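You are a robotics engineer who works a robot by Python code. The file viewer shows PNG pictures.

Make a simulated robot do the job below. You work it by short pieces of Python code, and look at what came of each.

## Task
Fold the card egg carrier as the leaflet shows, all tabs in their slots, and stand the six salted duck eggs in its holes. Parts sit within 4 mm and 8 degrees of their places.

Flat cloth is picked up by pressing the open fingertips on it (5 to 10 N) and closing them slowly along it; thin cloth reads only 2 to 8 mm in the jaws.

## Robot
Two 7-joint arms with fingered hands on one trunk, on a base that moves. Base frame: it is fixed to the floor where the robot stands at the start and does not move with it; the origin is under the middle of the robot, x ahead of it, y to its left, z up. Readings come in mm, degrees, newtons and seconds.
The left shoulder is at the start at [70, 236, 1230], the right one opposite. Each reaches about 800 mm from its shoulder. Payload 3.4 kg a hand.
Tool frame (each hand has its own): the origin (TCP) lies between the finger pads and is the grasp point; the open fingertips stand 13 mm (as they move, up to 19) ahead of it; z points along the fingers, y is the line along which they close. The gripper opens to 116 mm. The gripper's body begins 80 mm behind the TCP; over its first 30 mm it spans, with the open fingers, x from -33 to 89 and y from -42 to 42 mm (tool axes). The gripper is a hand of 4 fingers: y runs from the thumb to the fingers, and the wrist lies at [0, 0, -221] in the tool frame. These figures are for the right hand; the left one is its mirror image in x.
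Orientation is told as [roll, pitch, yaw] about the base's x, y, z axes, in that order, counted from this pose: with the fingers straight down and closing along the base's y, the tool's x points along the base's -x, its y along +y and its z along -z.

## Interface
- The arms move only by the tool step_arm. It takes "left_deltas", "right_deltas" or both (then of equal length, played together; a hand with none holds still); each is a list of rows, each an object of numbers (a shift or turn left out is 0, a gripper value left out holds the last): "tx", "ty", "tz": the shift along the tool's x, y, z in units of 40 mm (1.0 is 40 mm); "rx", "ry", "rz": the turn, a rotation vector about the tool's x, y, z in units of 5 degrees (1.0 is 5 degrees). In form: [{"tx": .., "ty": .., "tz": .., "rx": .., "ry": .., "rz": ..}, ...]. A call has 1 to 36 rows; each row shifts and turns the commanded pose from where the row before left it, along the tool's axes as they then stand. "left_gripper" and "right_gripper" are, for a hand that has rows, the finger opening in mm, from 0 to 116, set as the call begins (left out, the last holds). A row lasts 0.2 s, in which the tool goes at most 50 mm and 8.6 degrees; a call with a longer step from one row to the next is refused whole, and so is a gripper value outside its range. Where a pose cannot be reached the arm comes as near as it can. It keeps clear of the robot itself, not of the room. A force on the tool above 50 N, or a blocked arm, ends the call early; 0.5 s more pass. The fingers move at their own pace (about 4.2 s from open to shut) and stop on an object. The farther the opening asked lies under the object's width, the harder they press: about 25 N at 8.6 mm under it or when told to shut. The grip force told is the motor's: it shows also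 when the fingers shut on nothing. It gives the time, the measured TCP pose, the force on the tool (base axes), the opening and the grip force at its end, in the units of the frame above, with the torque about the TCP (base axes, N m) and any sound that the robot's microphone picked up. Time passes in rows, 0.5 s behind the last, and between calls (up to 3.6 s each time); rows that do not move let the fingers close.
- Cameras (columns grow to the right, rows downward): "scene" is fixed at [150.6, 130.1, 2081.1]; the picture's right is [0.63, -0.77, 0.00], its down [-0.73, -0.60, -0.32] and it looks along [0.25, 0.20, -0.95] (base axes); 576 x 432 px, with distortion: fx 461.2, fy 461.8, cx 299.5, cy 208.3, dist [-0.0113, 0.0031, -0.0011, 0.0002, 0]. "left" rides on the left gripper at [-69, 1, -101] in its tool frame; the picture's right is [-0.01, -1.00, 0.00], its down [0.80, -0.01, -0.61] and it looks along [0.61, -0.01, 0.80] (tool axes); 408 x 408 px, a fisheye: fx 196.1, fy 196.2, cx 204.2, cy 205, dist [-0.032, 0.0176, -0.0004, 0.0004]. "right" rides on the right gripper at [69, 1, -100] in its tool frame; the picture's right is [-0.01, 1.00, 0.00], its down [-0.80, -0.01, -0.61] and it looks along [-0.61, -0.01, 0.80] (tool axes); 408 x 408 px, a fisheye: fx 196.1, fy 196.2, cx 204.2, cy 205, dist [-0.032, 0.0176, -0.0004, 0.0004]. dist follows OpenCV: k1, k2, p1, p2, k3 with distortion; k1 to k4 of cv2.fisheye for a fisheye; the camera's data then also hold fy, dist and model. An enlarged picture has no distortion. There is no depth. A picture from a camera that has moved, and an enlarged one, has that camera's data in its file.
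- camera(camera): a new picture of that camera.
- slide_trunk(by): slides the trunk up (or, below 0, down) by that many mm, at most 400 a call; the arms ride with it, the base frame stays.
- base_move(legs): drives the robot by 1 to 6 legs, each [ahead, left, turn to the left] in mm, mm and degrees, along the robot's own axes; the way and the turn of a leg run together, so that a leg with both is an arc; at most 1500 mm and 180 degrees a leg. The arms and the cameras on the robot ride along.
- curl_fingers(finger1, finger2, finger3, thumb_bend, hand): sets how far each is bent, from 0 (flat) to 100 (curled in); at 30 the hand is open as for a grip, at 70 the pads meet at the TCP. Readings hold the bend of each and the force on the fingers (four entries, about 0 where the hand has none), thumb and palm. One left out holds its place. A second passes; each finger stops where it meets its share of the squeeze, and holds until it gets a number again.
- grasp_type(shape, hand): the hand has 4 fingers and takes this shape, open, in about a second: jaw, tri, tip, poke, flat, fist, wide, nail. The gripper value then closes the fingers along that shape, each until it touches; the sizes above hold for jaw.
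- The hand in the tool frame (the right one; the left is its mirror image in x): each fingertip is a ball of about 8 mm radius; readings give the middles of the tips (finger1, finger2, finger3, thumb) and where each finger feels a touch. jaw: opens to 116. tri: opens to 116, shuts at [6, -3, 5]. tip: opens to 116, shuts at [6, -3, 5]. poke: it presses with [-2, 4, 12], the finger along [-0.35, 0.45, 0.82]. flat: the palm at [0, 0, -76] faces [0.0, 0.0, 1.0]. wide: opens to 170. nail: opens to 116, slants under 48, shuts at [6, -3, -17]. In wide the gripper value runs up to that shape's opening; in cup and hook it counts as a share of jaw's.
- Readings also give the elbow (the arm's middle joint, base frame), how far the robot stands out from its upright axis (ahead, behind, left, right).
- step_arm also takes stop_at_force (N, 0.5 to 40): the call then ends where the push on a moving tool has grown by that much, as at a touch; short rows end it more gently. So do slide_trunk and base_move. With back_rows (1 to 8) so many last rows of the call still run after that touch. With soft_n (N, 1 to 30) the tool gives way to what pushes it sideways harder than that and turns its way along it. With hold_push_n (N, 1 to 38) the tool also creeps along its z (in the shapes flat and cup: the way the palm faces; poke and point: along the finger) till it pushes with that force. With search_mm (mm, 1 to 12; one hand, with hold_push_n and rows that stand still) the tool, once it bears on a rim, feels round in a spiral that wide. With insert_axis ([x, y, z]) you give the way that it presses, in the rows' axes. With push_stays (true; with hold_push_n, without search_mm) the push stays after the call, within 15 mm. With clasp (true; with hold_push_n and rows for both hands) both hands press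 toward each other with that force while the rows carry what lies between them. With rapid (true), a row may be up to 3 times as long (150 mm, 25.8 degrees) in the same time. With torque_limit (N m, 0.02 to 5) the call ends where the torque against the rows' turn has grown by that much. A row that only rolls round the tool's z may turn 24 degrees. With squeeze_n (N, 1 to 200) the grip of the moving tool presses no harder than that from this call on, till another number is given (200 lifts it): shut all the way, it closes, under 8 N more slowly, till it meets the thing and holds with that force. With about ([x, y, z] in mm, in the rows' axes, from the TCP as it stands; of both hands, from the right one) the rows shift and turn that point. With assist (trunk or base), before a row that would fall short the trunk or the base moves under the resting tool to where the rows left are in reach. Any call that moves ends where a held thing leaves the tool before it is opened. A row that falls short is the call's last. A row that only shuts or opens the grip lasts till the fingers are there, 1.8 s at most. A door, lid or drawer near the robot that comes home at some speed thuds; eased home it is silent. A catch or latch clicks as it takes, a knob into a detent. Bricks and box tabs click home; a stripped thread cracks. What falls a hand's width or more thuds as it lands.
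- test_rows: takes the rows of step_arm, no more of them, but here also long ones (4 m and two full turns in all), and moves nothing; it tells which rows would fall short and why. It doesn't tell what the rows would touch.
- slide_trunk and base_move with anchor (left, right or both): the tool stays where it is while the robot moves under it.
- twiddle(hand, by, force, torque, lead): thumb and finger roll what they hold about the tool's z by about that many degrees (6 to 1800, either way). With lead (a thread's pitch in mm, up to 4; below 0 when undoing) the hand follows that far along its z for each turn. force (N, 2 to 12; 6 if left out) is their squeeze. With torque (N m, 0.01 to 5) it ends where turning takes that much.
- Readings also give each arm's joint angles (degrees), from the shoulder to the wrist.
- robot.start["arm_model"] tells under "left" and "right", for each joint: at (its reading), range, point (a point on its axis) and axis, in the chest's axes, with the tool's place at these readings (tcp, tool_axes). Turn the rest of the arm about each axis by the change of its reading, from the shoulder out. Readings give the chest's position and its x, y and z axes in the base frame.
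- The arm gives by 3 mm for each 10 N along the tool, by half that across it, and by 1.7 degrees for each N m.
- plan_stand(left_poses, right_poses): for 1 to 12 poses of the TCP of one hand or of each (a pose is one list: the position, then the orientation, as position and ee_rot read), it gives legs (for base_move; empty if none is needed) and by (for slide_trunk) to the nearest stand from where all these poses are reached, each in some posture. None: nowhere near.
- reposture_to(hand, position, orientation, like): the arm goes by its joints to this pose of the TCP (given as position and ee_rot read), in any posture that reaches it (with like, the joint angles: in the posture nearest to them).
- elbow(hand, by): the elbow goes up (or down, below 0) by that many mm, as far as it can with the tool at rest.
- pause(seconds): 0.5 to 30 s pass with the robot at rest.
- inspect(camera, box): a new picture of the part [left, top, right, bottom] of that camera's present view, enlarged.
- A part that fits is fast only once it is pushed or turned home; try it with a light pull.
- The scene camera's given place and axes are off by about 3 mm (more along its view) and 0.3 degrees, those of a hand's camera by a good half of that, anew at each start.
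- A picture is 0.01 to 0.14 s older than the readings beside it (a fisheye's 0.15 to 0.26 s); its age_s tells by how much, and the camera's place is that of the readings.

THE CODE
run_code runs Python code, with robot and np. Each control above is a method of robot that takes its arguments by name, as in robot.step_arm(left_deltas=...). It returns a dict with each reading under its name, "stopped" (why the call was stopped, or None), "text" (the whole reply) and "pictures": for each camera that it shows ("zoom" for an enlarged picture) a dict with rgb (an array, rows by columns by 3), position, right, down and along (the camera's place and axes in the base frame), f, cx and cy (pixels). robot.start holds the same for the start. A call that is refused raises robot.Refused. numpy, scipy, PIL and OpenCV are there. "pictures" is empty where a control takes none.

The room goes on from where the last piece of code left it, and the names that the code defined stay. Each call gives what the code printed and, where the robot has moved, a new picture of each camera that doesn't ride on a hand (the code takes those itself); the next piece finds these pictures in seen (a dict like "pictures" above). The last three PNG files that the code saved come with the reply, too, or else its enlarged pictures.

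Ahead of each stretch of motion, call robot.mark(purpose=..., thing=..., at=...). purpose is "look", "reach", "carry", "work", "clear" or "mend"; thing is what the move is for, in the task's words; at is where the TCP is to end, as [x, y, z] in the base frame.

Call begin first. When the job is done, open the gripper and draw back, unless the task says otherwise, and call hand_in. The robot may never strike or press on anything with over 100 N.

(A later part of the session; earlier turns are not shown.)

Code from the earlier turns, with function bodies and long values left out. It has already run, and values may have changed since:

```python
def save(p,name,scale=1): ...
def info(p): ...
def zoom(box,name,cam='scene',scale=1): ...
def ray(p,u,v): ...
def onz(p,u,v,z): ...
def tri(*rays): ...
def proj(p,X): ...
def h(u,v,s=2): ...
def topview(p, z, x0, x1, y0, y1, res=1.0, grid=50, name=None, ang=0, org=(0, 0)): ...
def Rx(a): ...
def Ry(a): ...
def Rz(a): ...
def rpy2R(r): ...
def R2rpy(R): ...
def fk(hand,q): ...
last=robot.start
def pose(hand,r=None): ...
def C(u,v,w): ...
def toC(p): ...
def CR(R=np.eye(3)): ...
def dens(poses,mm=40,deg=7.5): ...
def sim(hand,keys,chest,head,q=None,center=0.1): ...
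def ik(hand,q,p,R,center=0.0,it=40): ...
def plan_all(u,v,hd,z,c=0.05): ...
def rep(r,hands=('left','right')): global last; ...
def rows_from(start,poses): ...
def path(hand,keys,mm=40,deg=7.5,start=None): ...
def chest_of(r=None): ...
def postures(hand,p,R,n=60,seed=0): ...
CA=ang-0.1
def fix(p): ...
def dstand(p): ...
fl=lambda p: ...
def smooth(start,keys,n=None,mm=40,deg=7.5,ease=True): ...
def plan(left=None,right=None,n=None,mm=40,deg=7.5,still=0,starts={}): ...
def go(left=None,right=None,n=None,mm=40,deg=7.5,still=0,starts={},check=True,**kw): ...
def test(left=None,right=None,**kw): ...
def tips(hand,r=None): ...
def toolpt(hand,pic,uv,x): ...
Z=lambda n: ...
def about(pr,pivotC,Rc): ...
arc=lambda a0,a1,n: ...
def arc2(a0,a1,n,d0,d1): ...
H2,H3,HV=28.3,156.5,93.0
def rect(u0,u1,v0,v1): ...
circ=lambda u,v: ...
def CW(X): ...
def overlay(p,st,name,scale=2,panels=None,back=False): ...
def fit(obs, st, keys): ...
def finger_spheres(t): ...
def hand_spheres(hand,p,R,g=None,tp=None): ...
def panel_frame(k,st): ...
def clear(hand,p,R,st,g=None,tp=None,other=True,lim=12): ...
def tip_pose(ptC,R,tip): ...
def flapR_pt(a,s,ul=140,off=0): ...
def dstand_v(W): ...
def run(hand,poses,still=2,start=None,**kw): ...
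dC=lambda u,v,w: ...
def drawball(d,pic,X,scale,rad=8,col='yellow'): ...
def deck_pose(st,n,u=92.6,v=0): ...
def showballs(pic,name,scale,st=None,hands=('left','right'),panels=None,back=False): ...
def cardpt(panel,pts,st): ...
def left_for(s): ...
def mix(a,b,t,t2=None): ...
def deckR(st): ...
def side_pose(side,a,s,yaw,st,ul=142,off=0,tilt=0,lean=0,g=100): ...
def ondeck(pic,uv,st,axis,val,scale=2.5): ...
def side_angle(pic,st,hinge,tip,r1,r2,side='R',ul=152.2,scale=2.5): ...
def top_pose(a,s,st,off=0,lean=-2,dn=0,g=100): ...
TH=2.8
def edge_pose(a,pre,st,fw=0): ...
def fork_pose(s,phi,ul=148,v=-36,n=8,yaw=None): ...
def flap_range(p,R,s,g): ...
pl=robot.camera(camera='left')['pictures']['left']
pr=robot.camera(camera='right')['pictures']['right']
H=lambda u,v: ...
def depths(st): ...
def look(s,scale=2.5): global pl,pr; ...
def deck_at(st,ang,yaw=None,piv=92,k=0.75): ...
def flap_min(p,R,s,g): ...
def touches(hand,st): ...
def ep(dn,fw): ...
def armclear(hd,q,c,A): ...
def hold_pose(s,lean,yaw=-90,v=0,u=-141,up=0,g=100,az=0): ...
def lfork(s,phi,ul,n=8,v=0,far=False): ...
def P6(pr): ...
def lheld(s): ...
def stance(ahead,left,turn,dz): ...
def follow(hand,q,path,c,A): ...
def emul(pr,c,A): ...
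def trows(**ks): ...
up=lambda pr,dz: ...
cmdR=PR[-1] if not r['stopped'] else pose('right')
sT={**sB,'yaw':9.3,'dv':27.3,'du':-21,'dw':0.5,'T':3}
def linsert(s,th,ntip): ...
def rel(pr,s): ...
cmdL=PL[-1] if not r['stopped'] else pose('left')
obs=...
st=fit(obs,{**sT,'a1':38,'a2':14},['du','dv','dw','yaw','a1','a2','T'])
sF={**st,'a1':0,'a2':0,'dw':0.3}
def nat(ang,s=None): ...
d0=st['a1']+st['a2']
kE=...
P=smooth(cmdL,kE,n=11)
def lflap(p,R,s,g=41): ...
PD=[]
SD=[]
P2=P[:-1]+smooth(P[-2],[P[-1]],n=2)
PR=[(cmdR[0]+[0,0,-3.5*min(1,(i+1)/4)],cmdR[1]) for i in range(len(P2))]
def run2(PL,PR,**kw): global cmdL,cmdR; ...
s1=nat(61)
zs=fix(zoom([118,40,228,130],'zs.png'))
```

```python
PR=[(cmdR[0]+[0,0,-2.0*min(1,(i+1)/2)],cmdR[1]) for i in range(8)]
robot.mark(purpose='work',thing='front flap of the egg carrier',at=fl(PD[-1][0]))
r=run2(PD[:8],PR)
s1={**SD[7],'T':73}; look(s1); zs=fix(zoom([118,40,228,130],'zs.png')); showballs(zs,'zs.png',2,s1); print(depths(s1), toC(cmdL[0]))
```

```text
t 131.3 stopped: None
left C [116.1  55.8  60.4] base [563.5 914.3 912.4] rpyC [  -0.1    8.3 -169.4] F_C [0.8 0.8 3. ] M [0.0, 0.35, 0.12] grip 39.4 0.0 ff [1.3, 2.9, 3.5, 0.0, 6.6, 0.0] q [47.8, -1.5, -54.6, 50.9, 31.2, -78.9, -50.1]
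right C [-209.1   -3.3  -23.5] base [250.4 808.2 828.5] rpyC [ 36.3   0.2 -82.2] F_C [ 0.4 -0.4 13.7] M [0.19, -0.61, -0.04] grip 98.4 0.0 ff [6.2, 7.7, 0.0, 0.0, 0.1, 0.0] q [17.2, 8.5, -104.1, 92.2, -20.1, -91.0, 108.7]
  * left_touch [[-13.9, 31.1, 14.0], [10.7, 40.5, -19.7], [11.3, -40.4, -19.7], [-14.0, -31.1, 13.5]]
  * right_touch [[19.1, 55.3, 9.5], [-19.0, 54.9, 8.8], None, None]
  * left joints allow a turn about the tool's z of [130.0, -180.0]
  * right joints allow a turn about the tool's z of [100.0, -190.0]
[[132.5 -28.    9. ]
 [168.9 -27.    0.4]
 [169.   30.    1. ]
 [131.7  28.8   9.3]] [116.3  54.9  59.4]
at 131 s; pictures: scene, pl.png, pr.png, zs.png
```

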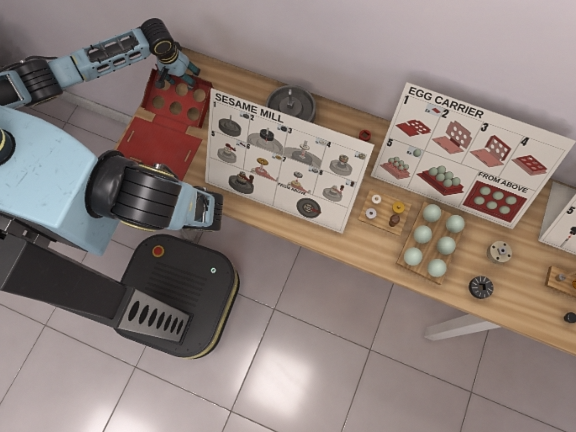

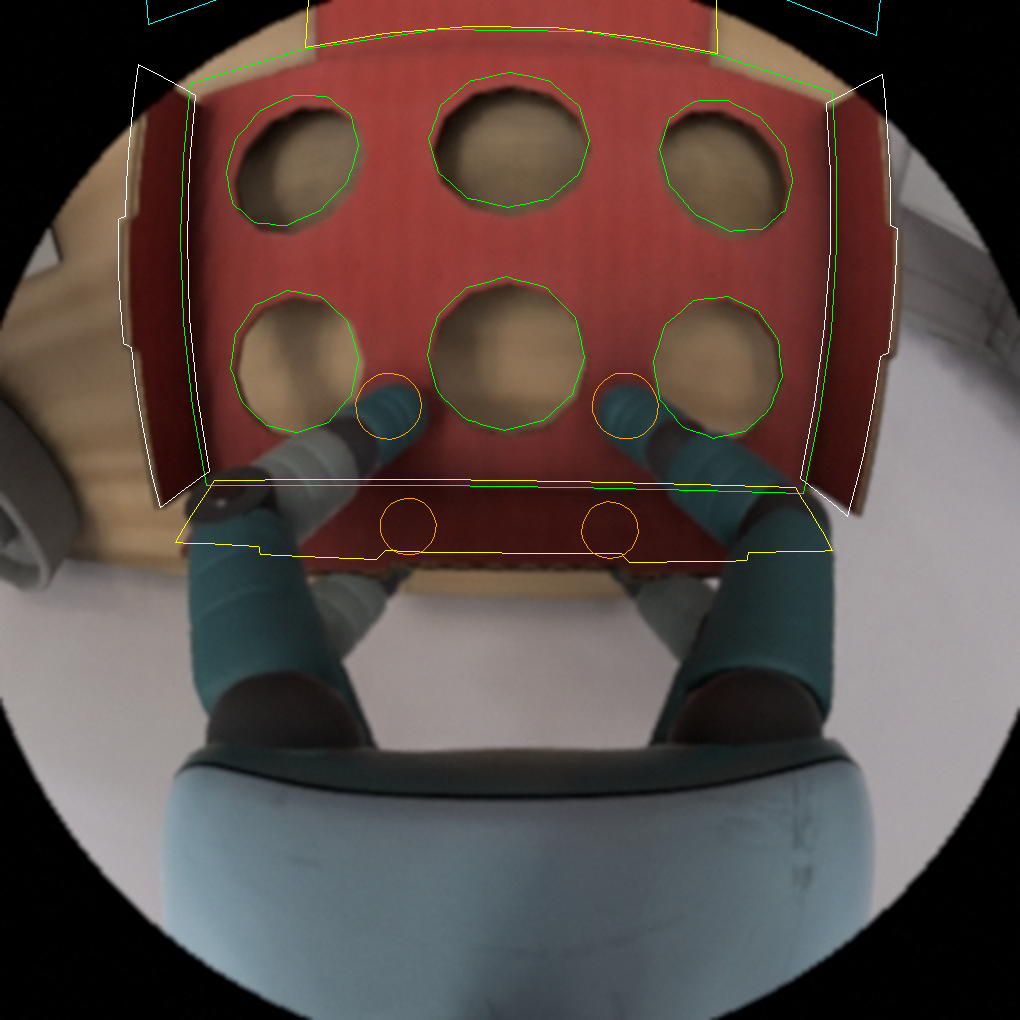

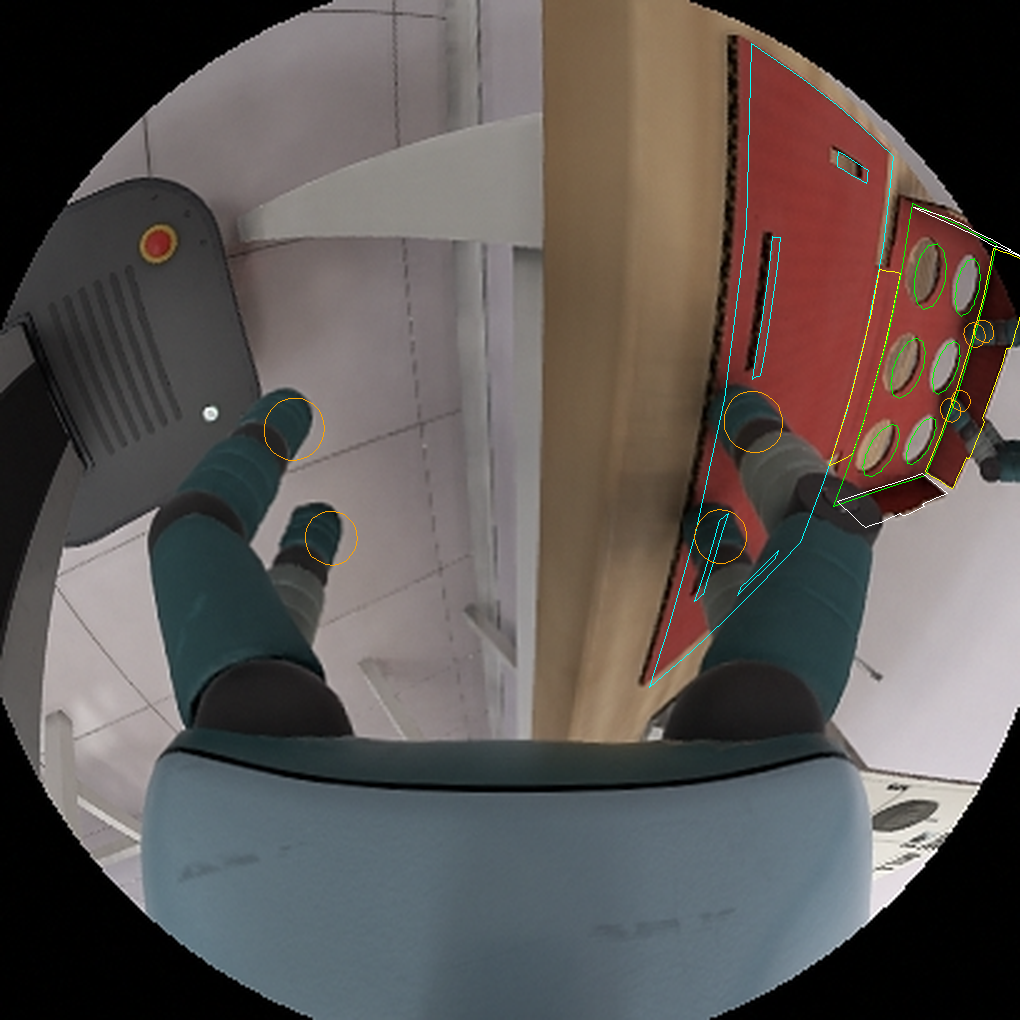

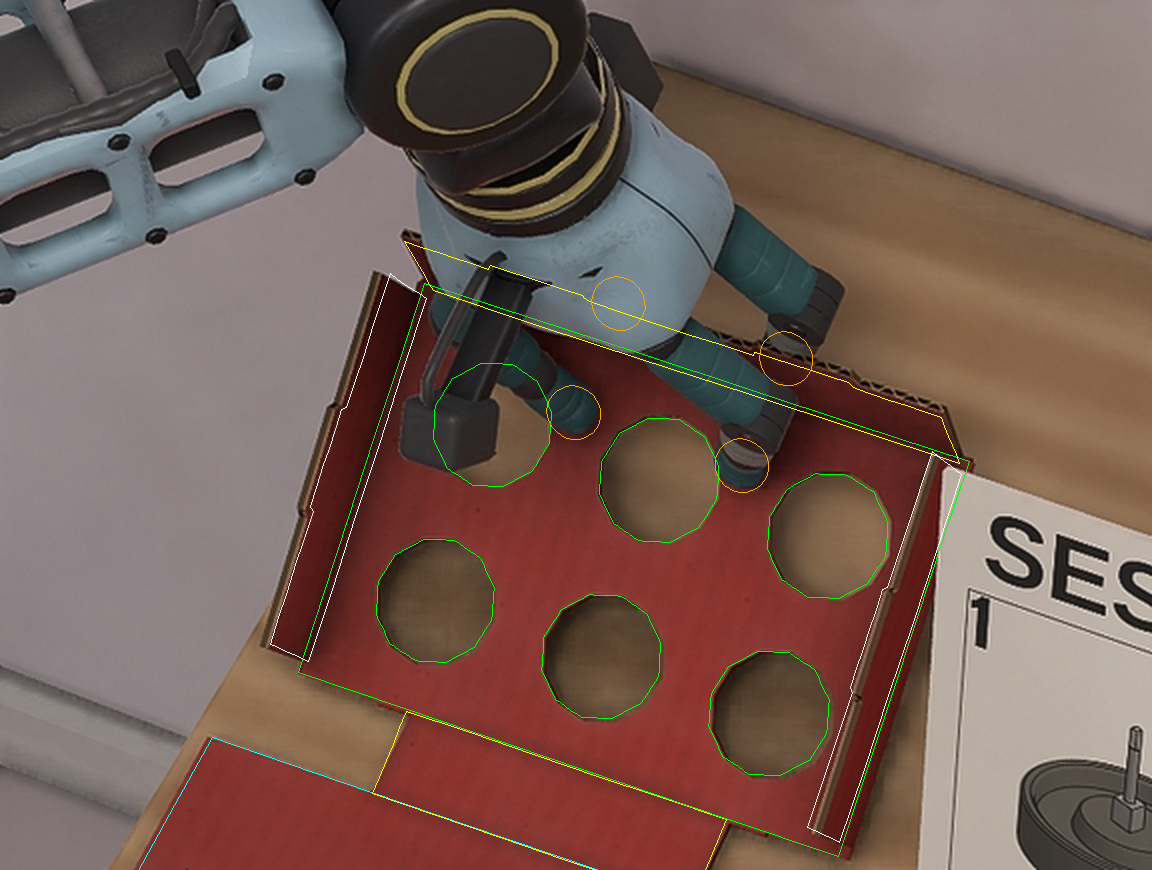

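```python
def fin_pose(a,s_,st,dn=0,nn=10.5):
    pt=CW(cardpt('T',[H3+s_,0,-TH-8],{**st,'T':a}))[0]; o,A=panel_frame('deck',st); n=((pt-o)@A)[2]
    phi=min(16,np.degrees(np.arcsin((n-nn)/38))); R=CR(Rz(st['yaw'])@Ry(-phi)@Rz(180))
    return (pt-R@[19,0,5]-[0,0,dn],R)
PF=[fin_pose(a,s_,sF,dn) for a,s_,dn in ((108,21,0),(121,22,0.3),(134,22,0.5),(146,22,0.8),(156,22,1),(165,22,1),(172,22,1))]
for pr_ in PF: print(toC(pr_[0]),R2rpy(Rz(-CA)@pr_[1]),lflap(*pr_,sF))
robot.mark(purpose='work',thing='front flap of the egg carrier',at=fl(PF[-1][0]))
r=run2(PD[8:]+PF,None)
s1={**sF,'T':168}; look(s1); zs=fix(zoom([138,45,218,115],'zs.png')); showballs(zs,'zs.png',2,s1); print(depths(s1), toC(cmdL[0])); print(touches('left',s1),last['chest position'])
```

```text
[116.5  54.9  21.3] [  -0.    16.  -169.8] (np.float64(108.0), 'f2tip', np.float64(21.0))
[110.9  53.9  21.9] [  -0.    16.  -169.8] (np.float64(121.0), 'f1tip', np.float64(21.7))
[105.7  53.   20.3] [   0.    16.  -169.8] (np.float64(134.0), 'f2tip', np.float64(21.6))
[101.3  52.2  19. ] [   0.    12.5 -169.8] (np.float64(147.0), 'f2tip', np.float64(21.4))
[98.2 51.6 17.6] [   0.     8.5 -169.8] (np.float64(158.0), 'f2tip', np.float64(21.3))
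[95.9 51.2 16.2] [   0.     4.3 -169.8] (np.float64(167.0), 'f2tip', np.float64(21.4))
[94.5 50.9 15. ] [   0.     0.7 -169.8] (np.float64(174.0), 'f1tip', np.float64(21.6))
t 134.1 stopped: None
left C [97.3 53.4 18.3] base [545.2 909.2 870.3] rpyC [   0.1    1.8 -169.9] F_C [4.1 1.3 6.6] M [-0.02, -0.15, 0.04] grip 40.9 0.0 ff [0.0, 4.9, 2.9, 0.0, 0.0, 0.0] q [49.4, -8.0, -53.5, 33.6, 34.2, -74.3, -56.7]
right C [-214.1   -3.8  -23. ] base [245.5 807.  829. ] rpyC [ 36.8   0.2 -82.1] F_C [-7.4 -2.3 15.6] M [0.25, -0.95, -0.07] grip 99.1 0.1 ff [7.2, 8.7, 0.1, 0.0, 0.0, 0.0] q [16.9, 8.3, -104.4, 92.2, -20.6, -91.5, 109.0]
  * left_touch [None, [13.9, 29.5, 12.9], [14.1, -30.9, 12.9], None]
  * right_touch [[18.9, 52.7, 9.9], [-18.9, 52.8, 10.1], None, None]
  * left joints allow a turn about the tool's z of [120.0, -230.0]
[[101.5 -25.6  12.5]
 [139.  -25.5  15. ]
 [138.9  29.3  15.1]
 [102.5  30.   12. ]] [94.5 50.9 15. ]
[None, array([134.4, -27.6,   5.6]), array([134.7,  32.8,   5.5]), None] [49.2, 699.5, 1349.9]
at 134 s; pictures: scene, pl.png, pr.png, zs.png
```

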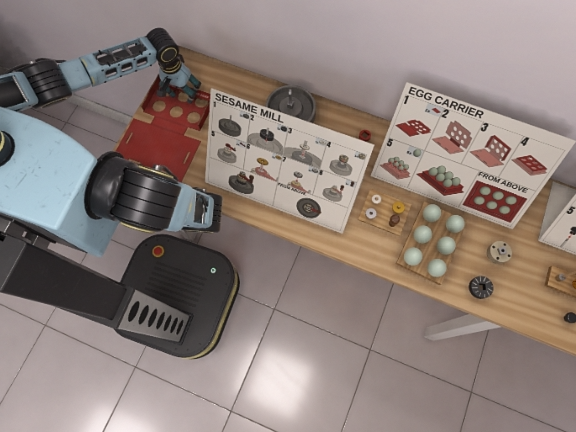

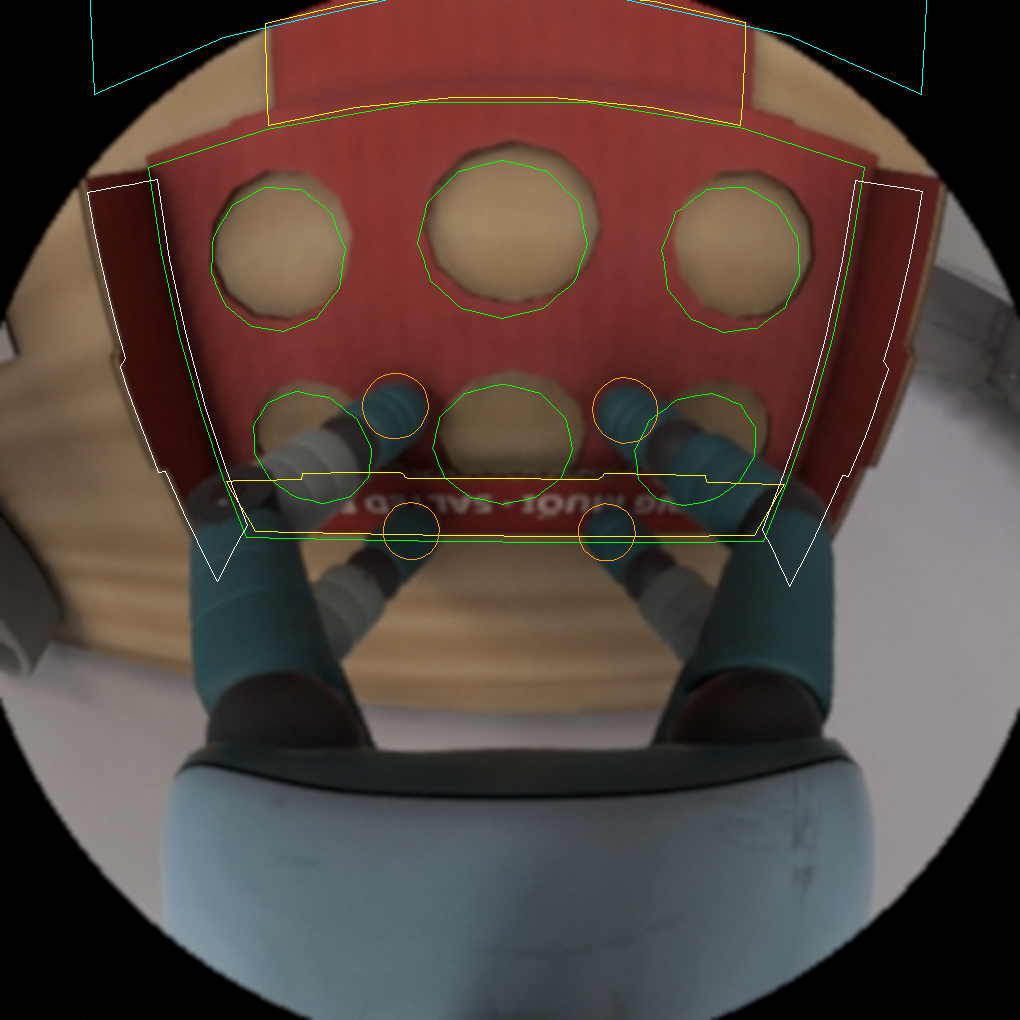

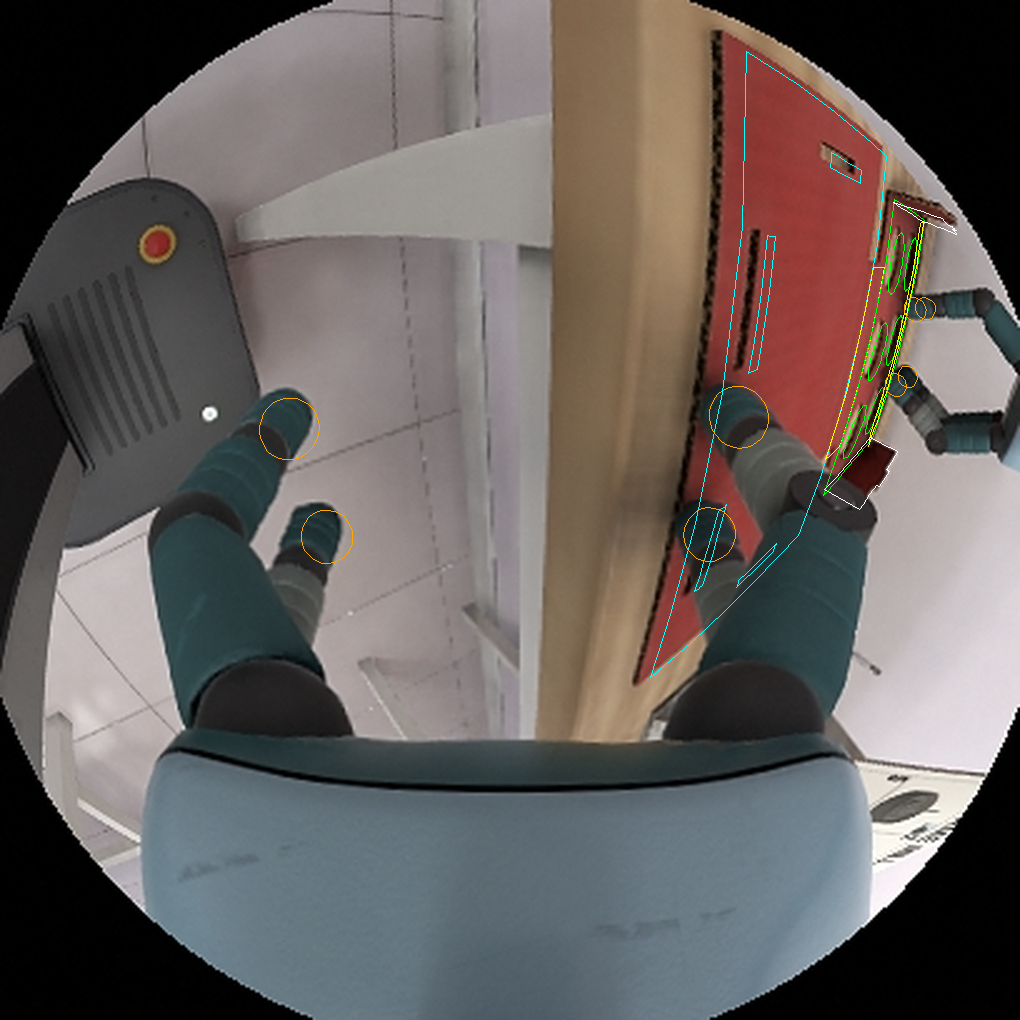

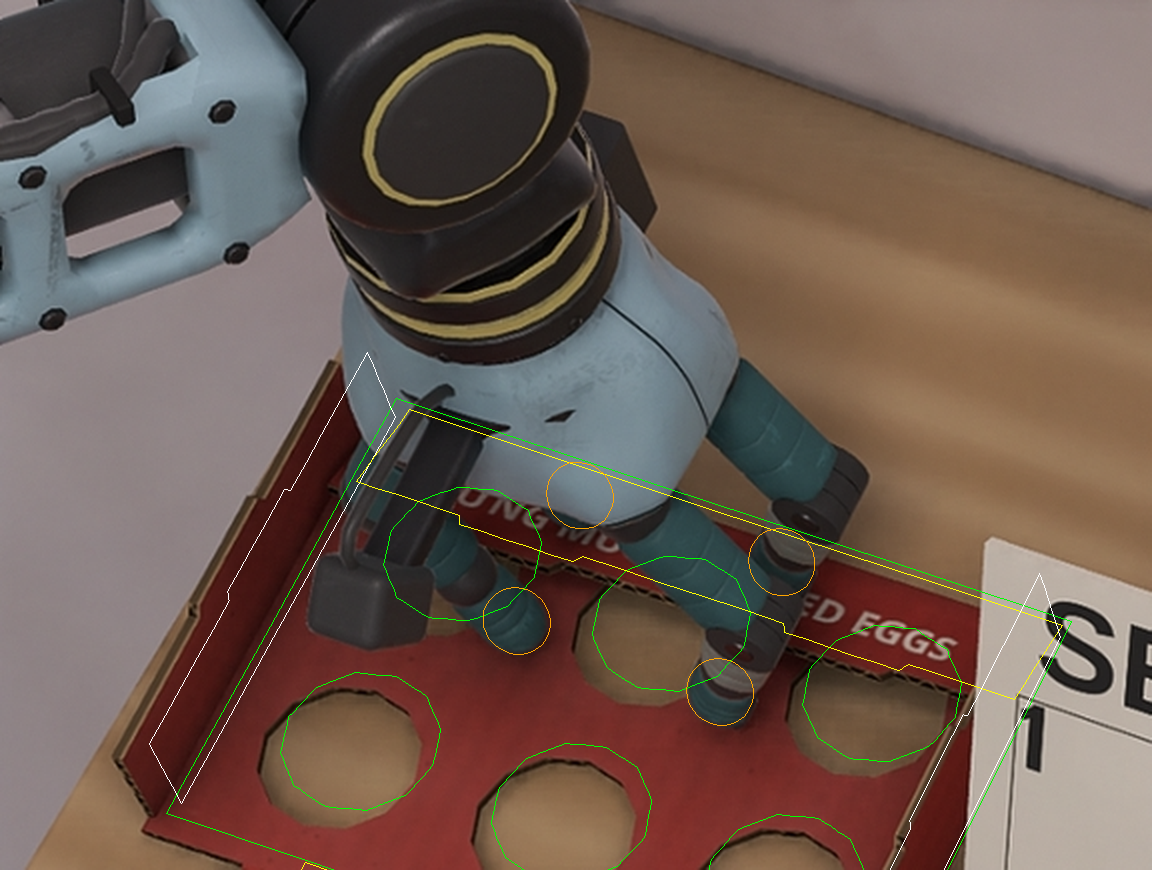

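```python
obs=[(pl,H(512,221),'deck',(63.9,0,0)),(pl,H(146,156),'deck',(29,-93,0)),(pl,H(878,157),'deck',(29,93,0)),(pl,H(281,243),'deck',(63.9,-57.4,0)),(pl,H(744,243),'deck',(63.9,57.4,0)),
(zs,h(339,757),'deck',(63.9,57.4,0)),(zs,h(142,830),'deck',(29,93,0)),(pr,H(723,32),'base',(-145.3,111,0)),(pr,H(638,684),'base',(-145.3,-111,0)),(zs,h(893,671),'T',(183.7,-60,-2.8))]
s1=fit(obs,{**sF,'T':160},['du','dv','dw','yaw','a1','a2','T'])
print(depths(s1),touches('left',s1),last['left_fingertips'])
zl=zoom([150,160,260,240],'zl.png',cam='left',scale=2); showballs(zl,'zl.png',2,s1)
zr=zoom([335,100,395,180],'zr.png',cam='right',scale=2); showballs(zr,'zr2.png',2,s1,panels=['T'])
```

```text
{'du': -25.8, 'dv': 31.4, 'dw': -1.8, 'yaw': 10.4, 'a1': 8.7, 'a2': -13.6, 'T': 161.2} res mm [ 0.2 -0.5  0.7 -2.   0.  -1.6 -0.1 -0.7  0.3 -0.3  1.1  0.4  1.  -1.5  1.   1.8  1.5 -2.2 -0.9 -0. ]
[[105.3 -28.2  16.9]
 [142.4 -28.2  22.7]
 [142.6  26.6  22.8]
 [106.6  27.4  16.6]] [None, array([138.6, -30.3,  12.9]), array([139.2,  30.1,  12.8]), None] [[-18.8, 27.6, 5.0], [18.8, 27.4, 3.6], [18.6, -27.4, 3.4], [-17.9, -28.0, 5.4]]
at 134 s; pictures: zl.png, zr.png, zr2.png
```

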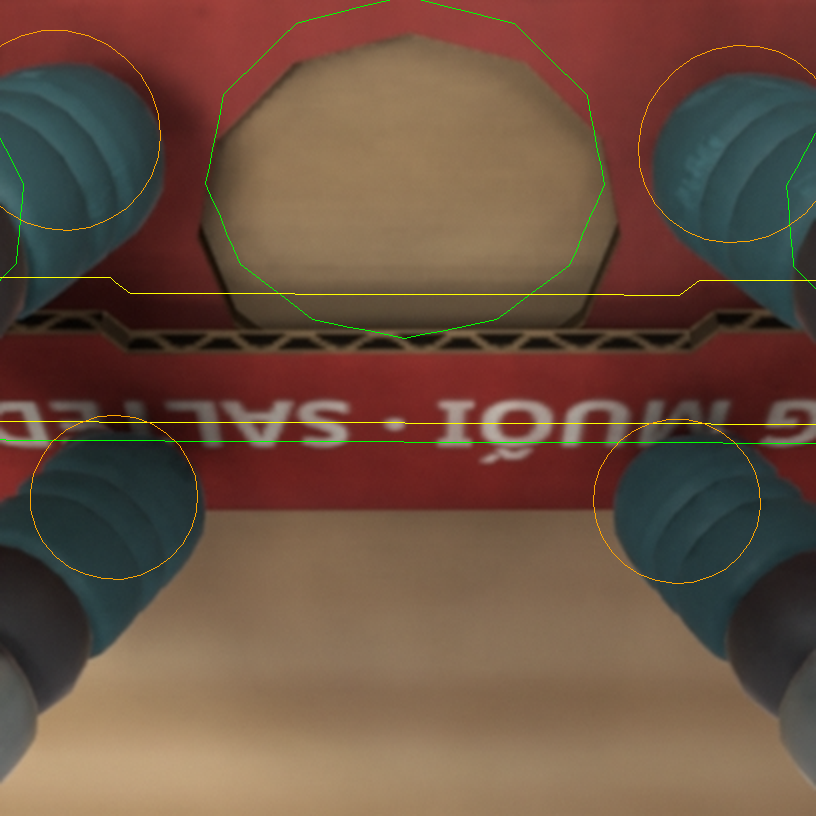

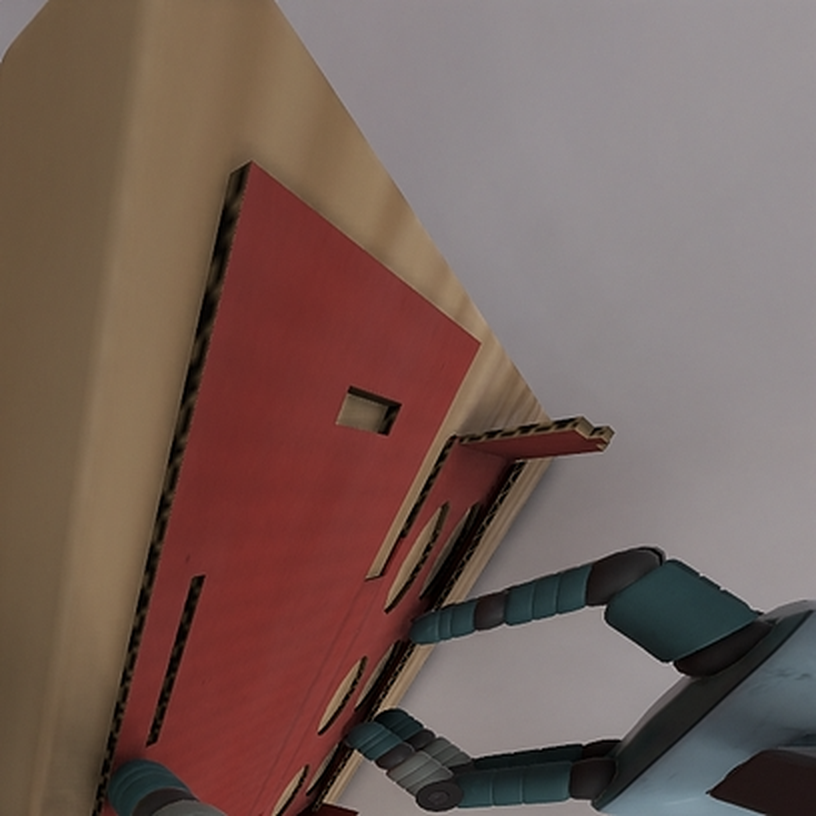

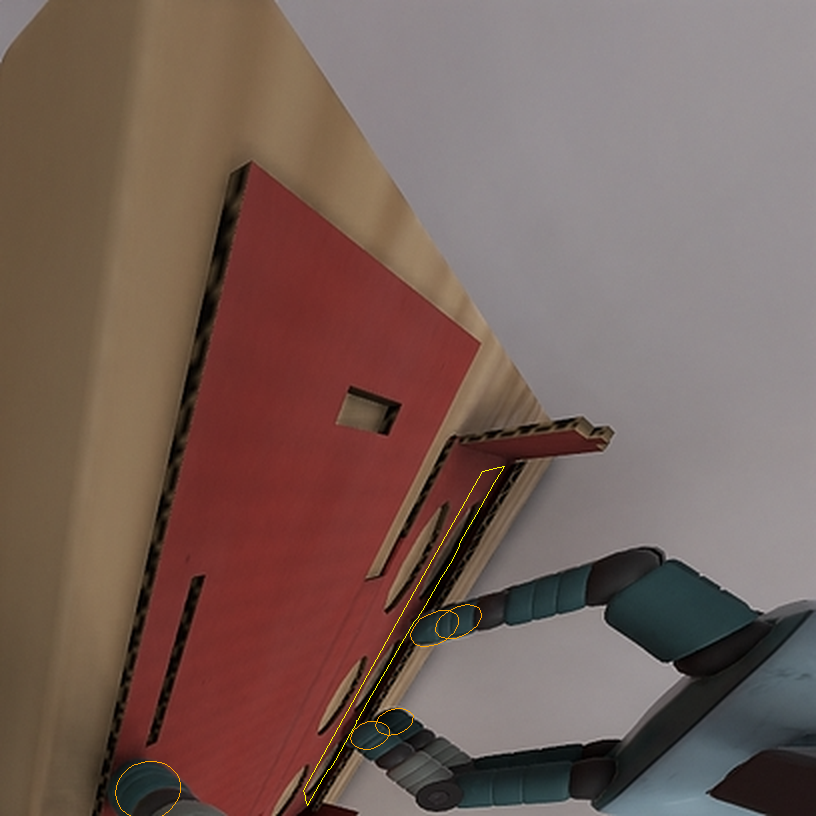

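```python
obs2=obs[:5]+[(zl,h(130,352),'T',(183.7,-29,-2.8)),(zl,h(692,350),'T',(183.7,29,-2.8)),(zl,h(415,35),'deck',(101.6,0,0)),(zl,h(198,232),'deck',(121.3,-19.7,0)),(zl,h(620,232),'deck',(121.3,19.7,0)),(zl,h(410,510),'T',(156.5,0,-2.8))]
s1=fit(obs2,{**sF,'T':160},['du','dv','dw','yaw','T'])
print(depths(s1),touches('left',s1))
s2=fit(obs[5:7]+obs[9:],{**s1},['du','dv','T'])
showballs(zl,'zl.png',2,s1,back=True); showballs(zr,'zr2.png',2,s1,panels=['T','deck'])
```

```text
{'du': -25.0, 'dv': 31.4, 'dw': 1.6, 'yaw': 10.7, 'T': 166.7} res mm [ 0.3  0.8  1.3 -0.5 -0.7 -1.1 -0.8  1.   1.2  0.9 -2.2 -0.4  1.9 -0.2 -0.6 -0.1  0.4  0.1 -0.4  0.  -0.1  0.1]
[[105.3 -28.5  11.1]
 [142.8 -28.7  13.7]
 [143.3  26.1  13.8]
 [106.9  27.1  10.6]] [None, array([138.2, -30.8,   4.2]), array([139.1,  29.6,   4.1]), None]
{'du': -26.3, 'dv': 30.5, 'T': 173.5} res mm [ 0.6 -0.2  1.5 -0.1 -2.2  0.4]
at 134 s; pictures: zl.png, zr2.png
```

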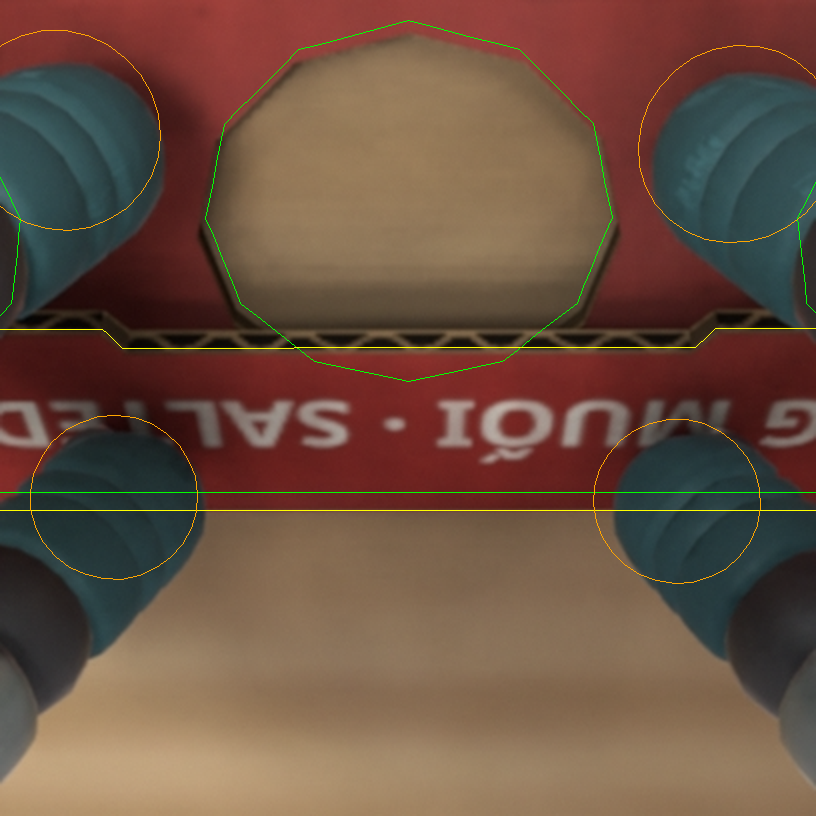

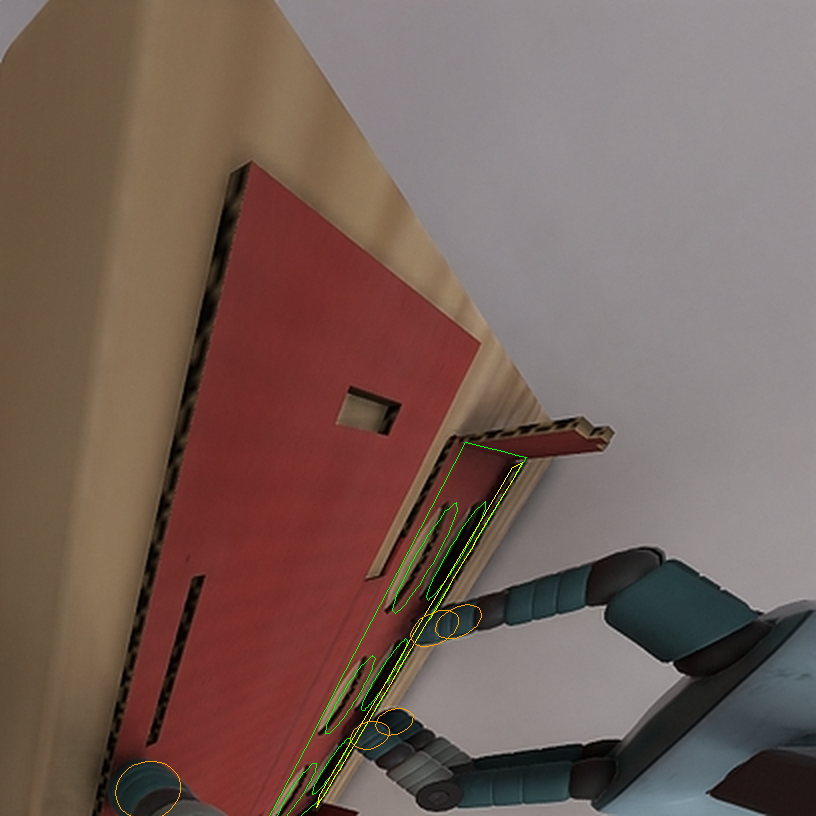

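```python
sF={**s1,'T':90}
oF,AF=panel_frame('deck',sF)
ft=cmdL[0]+cmdL[1]@[19,0,5]; Rn=CR(Rz(10.2)@Ry(0.8))
PL=smooth(cmdL,[(ft+AF@[0.7,0,-3.0]-Rn@[19,0,5],Rn)],n=2)
r=run2(PL,None)
zl=zoom([150,160,260,240],'zl.png',cam='left',scale=2); showballs(zl,'zl.png',2,{**sF,'T':175},back=True)
print(depths(sF),touches('left',sF))
```

```text
NOT MOVED left hand would fall short: row 1, 2 (row 1: the arm is stretched; short by 8.0 mm and 30.0 degrees; the last pose is in reach with the trunk moved by -100.0 mm; with assist the robot looks for a place from which the rows are in reach)
left fingertips at the last pose, as now bent (base frame): [[588.0, 952.0, 859.0], [552.0, 940.0, 861.0], [570.0, 887.0, 861.0], [605.0, 899.0, 859.0]]
Traceback (most recent call last):
  File "code116", line 5, in <module>
    r=run2(PL,None)
  File "code111", line 9, in run2
    if 'every row is in reach' not in t: print('NOT MOVED',t); raise RuntimeError('reach')
                                                               ^^^^^^^^^^^^^^^^^^^^^^^^^^^
RuntimeError: reach
at 134 s; pictures: scene
```

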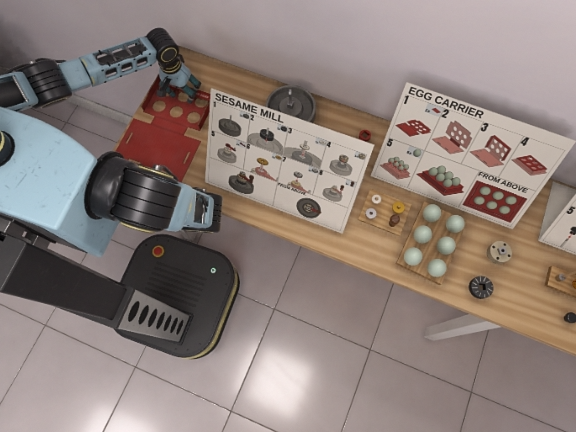

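```python
Rn=CR(Rz(10.2)@Ry(0.3)@Rz(180))
PL=smooth(cmdL,[(ft+AF@[0.7,0,-3.0]-Rn@[19,0,5],Rn)],n=2)
print(rows_from(cmdL,PL))
r=run2(PL,None)
zl=zoom([150,160,260,240],'zl.png',cam='left',scale=2); showballs(zl,'zl.png',2,{**sF,'T':175},back=True)
print(depths(sF),touches('left',sF))
```

```text
[{'tx': 0.00942, 'ty': -2e-05, 'tz': 0.03343, 'rx': 1e-05, 'ry': -0.10092, 'rz': -0.00151}, {'tx': 0.00972, 'ty': -2e-05, 'tz': 0.03335, 'rx': 1e-05, 'ry': -0.10092, 'rz': -0.00151}]
t 135.1 stopped: None
left C [96.6 51.9 17. ] base [544.7 907.6 869. ] rpyC [   0.     0.4 -169.8] F_C [ 0.   1.5 10.1] M [0.04, -0.16, 0.03] grip 40.1 0.0 ff [0.1, 5.6, 4.1, 0.1, 0.0, 0.0] q [51.4, -10.5, -52.8, 27.4, 35.2, -73.1, -58.7]
right C [-215.    -2.2  -23.7] base [244.4 808.4 828.3] rpyC [ 36.6   0.4 -82.1] F_C [-7.4 -0.7 13.2] M [0.23, -0.8, -0.02] grip 98.0 0.0 ff [6.5, 6.8, 0.1, 0.1, 0.0, 0.1] q [17.0, 8.4, -104.3, 92.2, -20.3, -91.1, 108.9]
  * left_touch [None, [13.6, 29.9, 13.7], [14.2, -30.6, 12.8], None]
  * right_touch [[19.6, 54.3, 10.0], [-19.2, 54.3, 9.3], None, None]
  * left joints allow a turn about the tool's z of [110.0, -230.0]
[[104.2 -29.9  10.2]
 [142.3 -29.4  11. ]
 [142.2  25.1  10.5]
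 [105.7  25.7   9.8]] [None, array([136.7, -32.5,   1.7]), array([137.8,  28. ,   2.7]), None]
at 135 s; pictures: scene, zl.png
```

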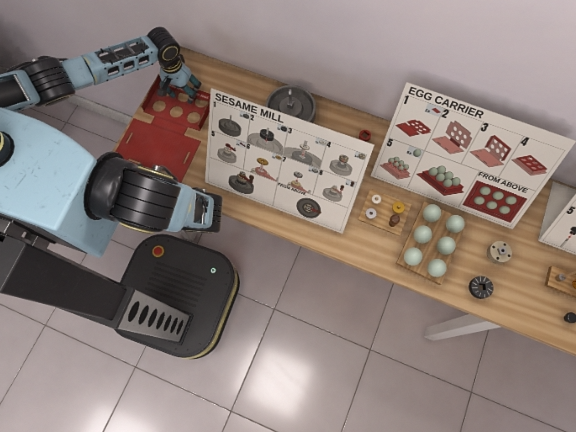

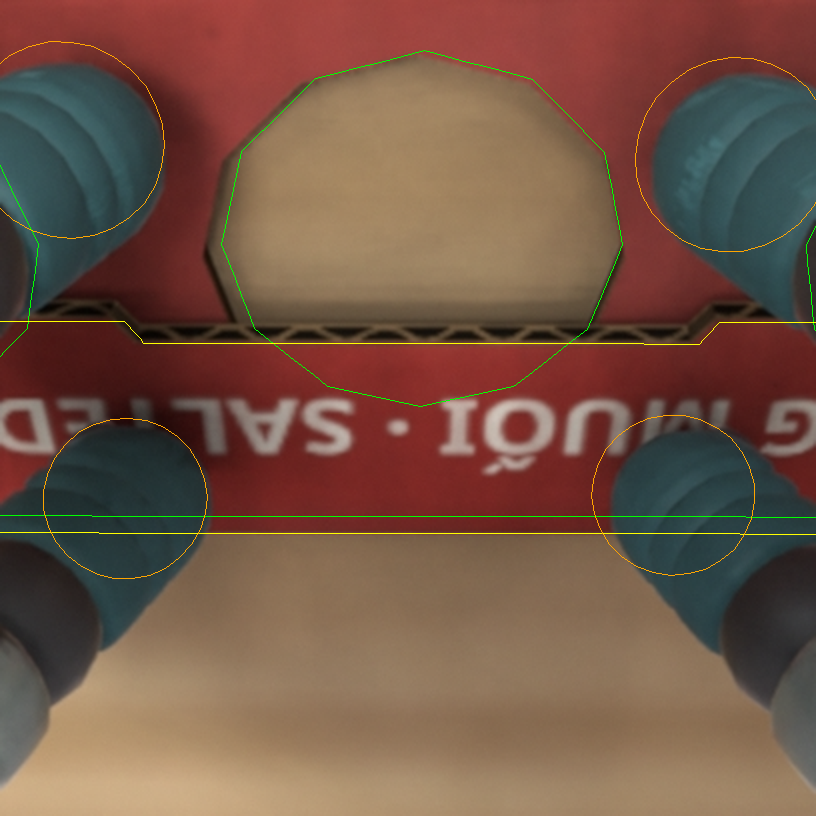

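```python
PL=[fin_pose(a,19,sF,0,12) for a in (160,138,115,95)]+[lfork(sF,12,138,13)]
robot.mark(purpose='work',thing='front flap of the egg carrier',at=fl(PL[-1][0]))
r=run2(PL,None)
s1={**sF,'a1':2,'T':90}
zl=zoom([130,150,280,260],'zl.png',cam='left',scale=2); showballs(zl,'zl.png',2,s1)
zs=fix(zoom([138,45,218,115],'zs.png')); showballs(zs,'zs.png',2,s1)
pl=robot.camera(camera='left')['pictures']['left']; showballs(pl,'pl.png',2.5,s1)
print(depths(sF),touches('left',sF))
```

```text
t 136.9 stopped: None
left C [128.1  61.1  24.4] base [574.5 921.3 876.4] rpyC [   0.1   12.2 -169.2] F_C [0.7 0.4 1.5] M [-0.03, -0.01, -0.01] grip 40.7 0.2 ff [0.3, 0.0, 0.1, 0.0, 0.0, 0.0] q [47.2, -4.4, -55.5, 41.4, 28.3, -68.4, -51.1]
right C [-212.8   -3.6  -25.8] base [246.8 807.4 826.2] rpyC [ 36.4   0.2 -82.2] F_C [-3.3 -0.5 11.6] M [0.18, -0.68, -0.03] grip 98.8 0.0 ff [5.4, 6.7, 0.0, 0.0, 0.1, 0.0] q [17.1, 8.5, -104.1, 92.2, -20.0, -90.9, 108.7]
  * left_touch [[-22.9, 30.6, 13.6], None, None, None]
  * right_touch [[19.3, 56.9, 9.1], [-19.2, 55.3, 9.2], None, None]
  * left joints allow a turn about the tool's z of [130.0, -200.0]
[[138.6 -26.9  13.9]
 [175.9 -28.2  22.1]
 [175.2  30.7  21.5]
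 [139.5  28.7  13.6]] [array([136.4, -29.9,   4.7]), None, None, None]
at 137 s; pictures: scene, zl.png, zs.png, pl.png
```

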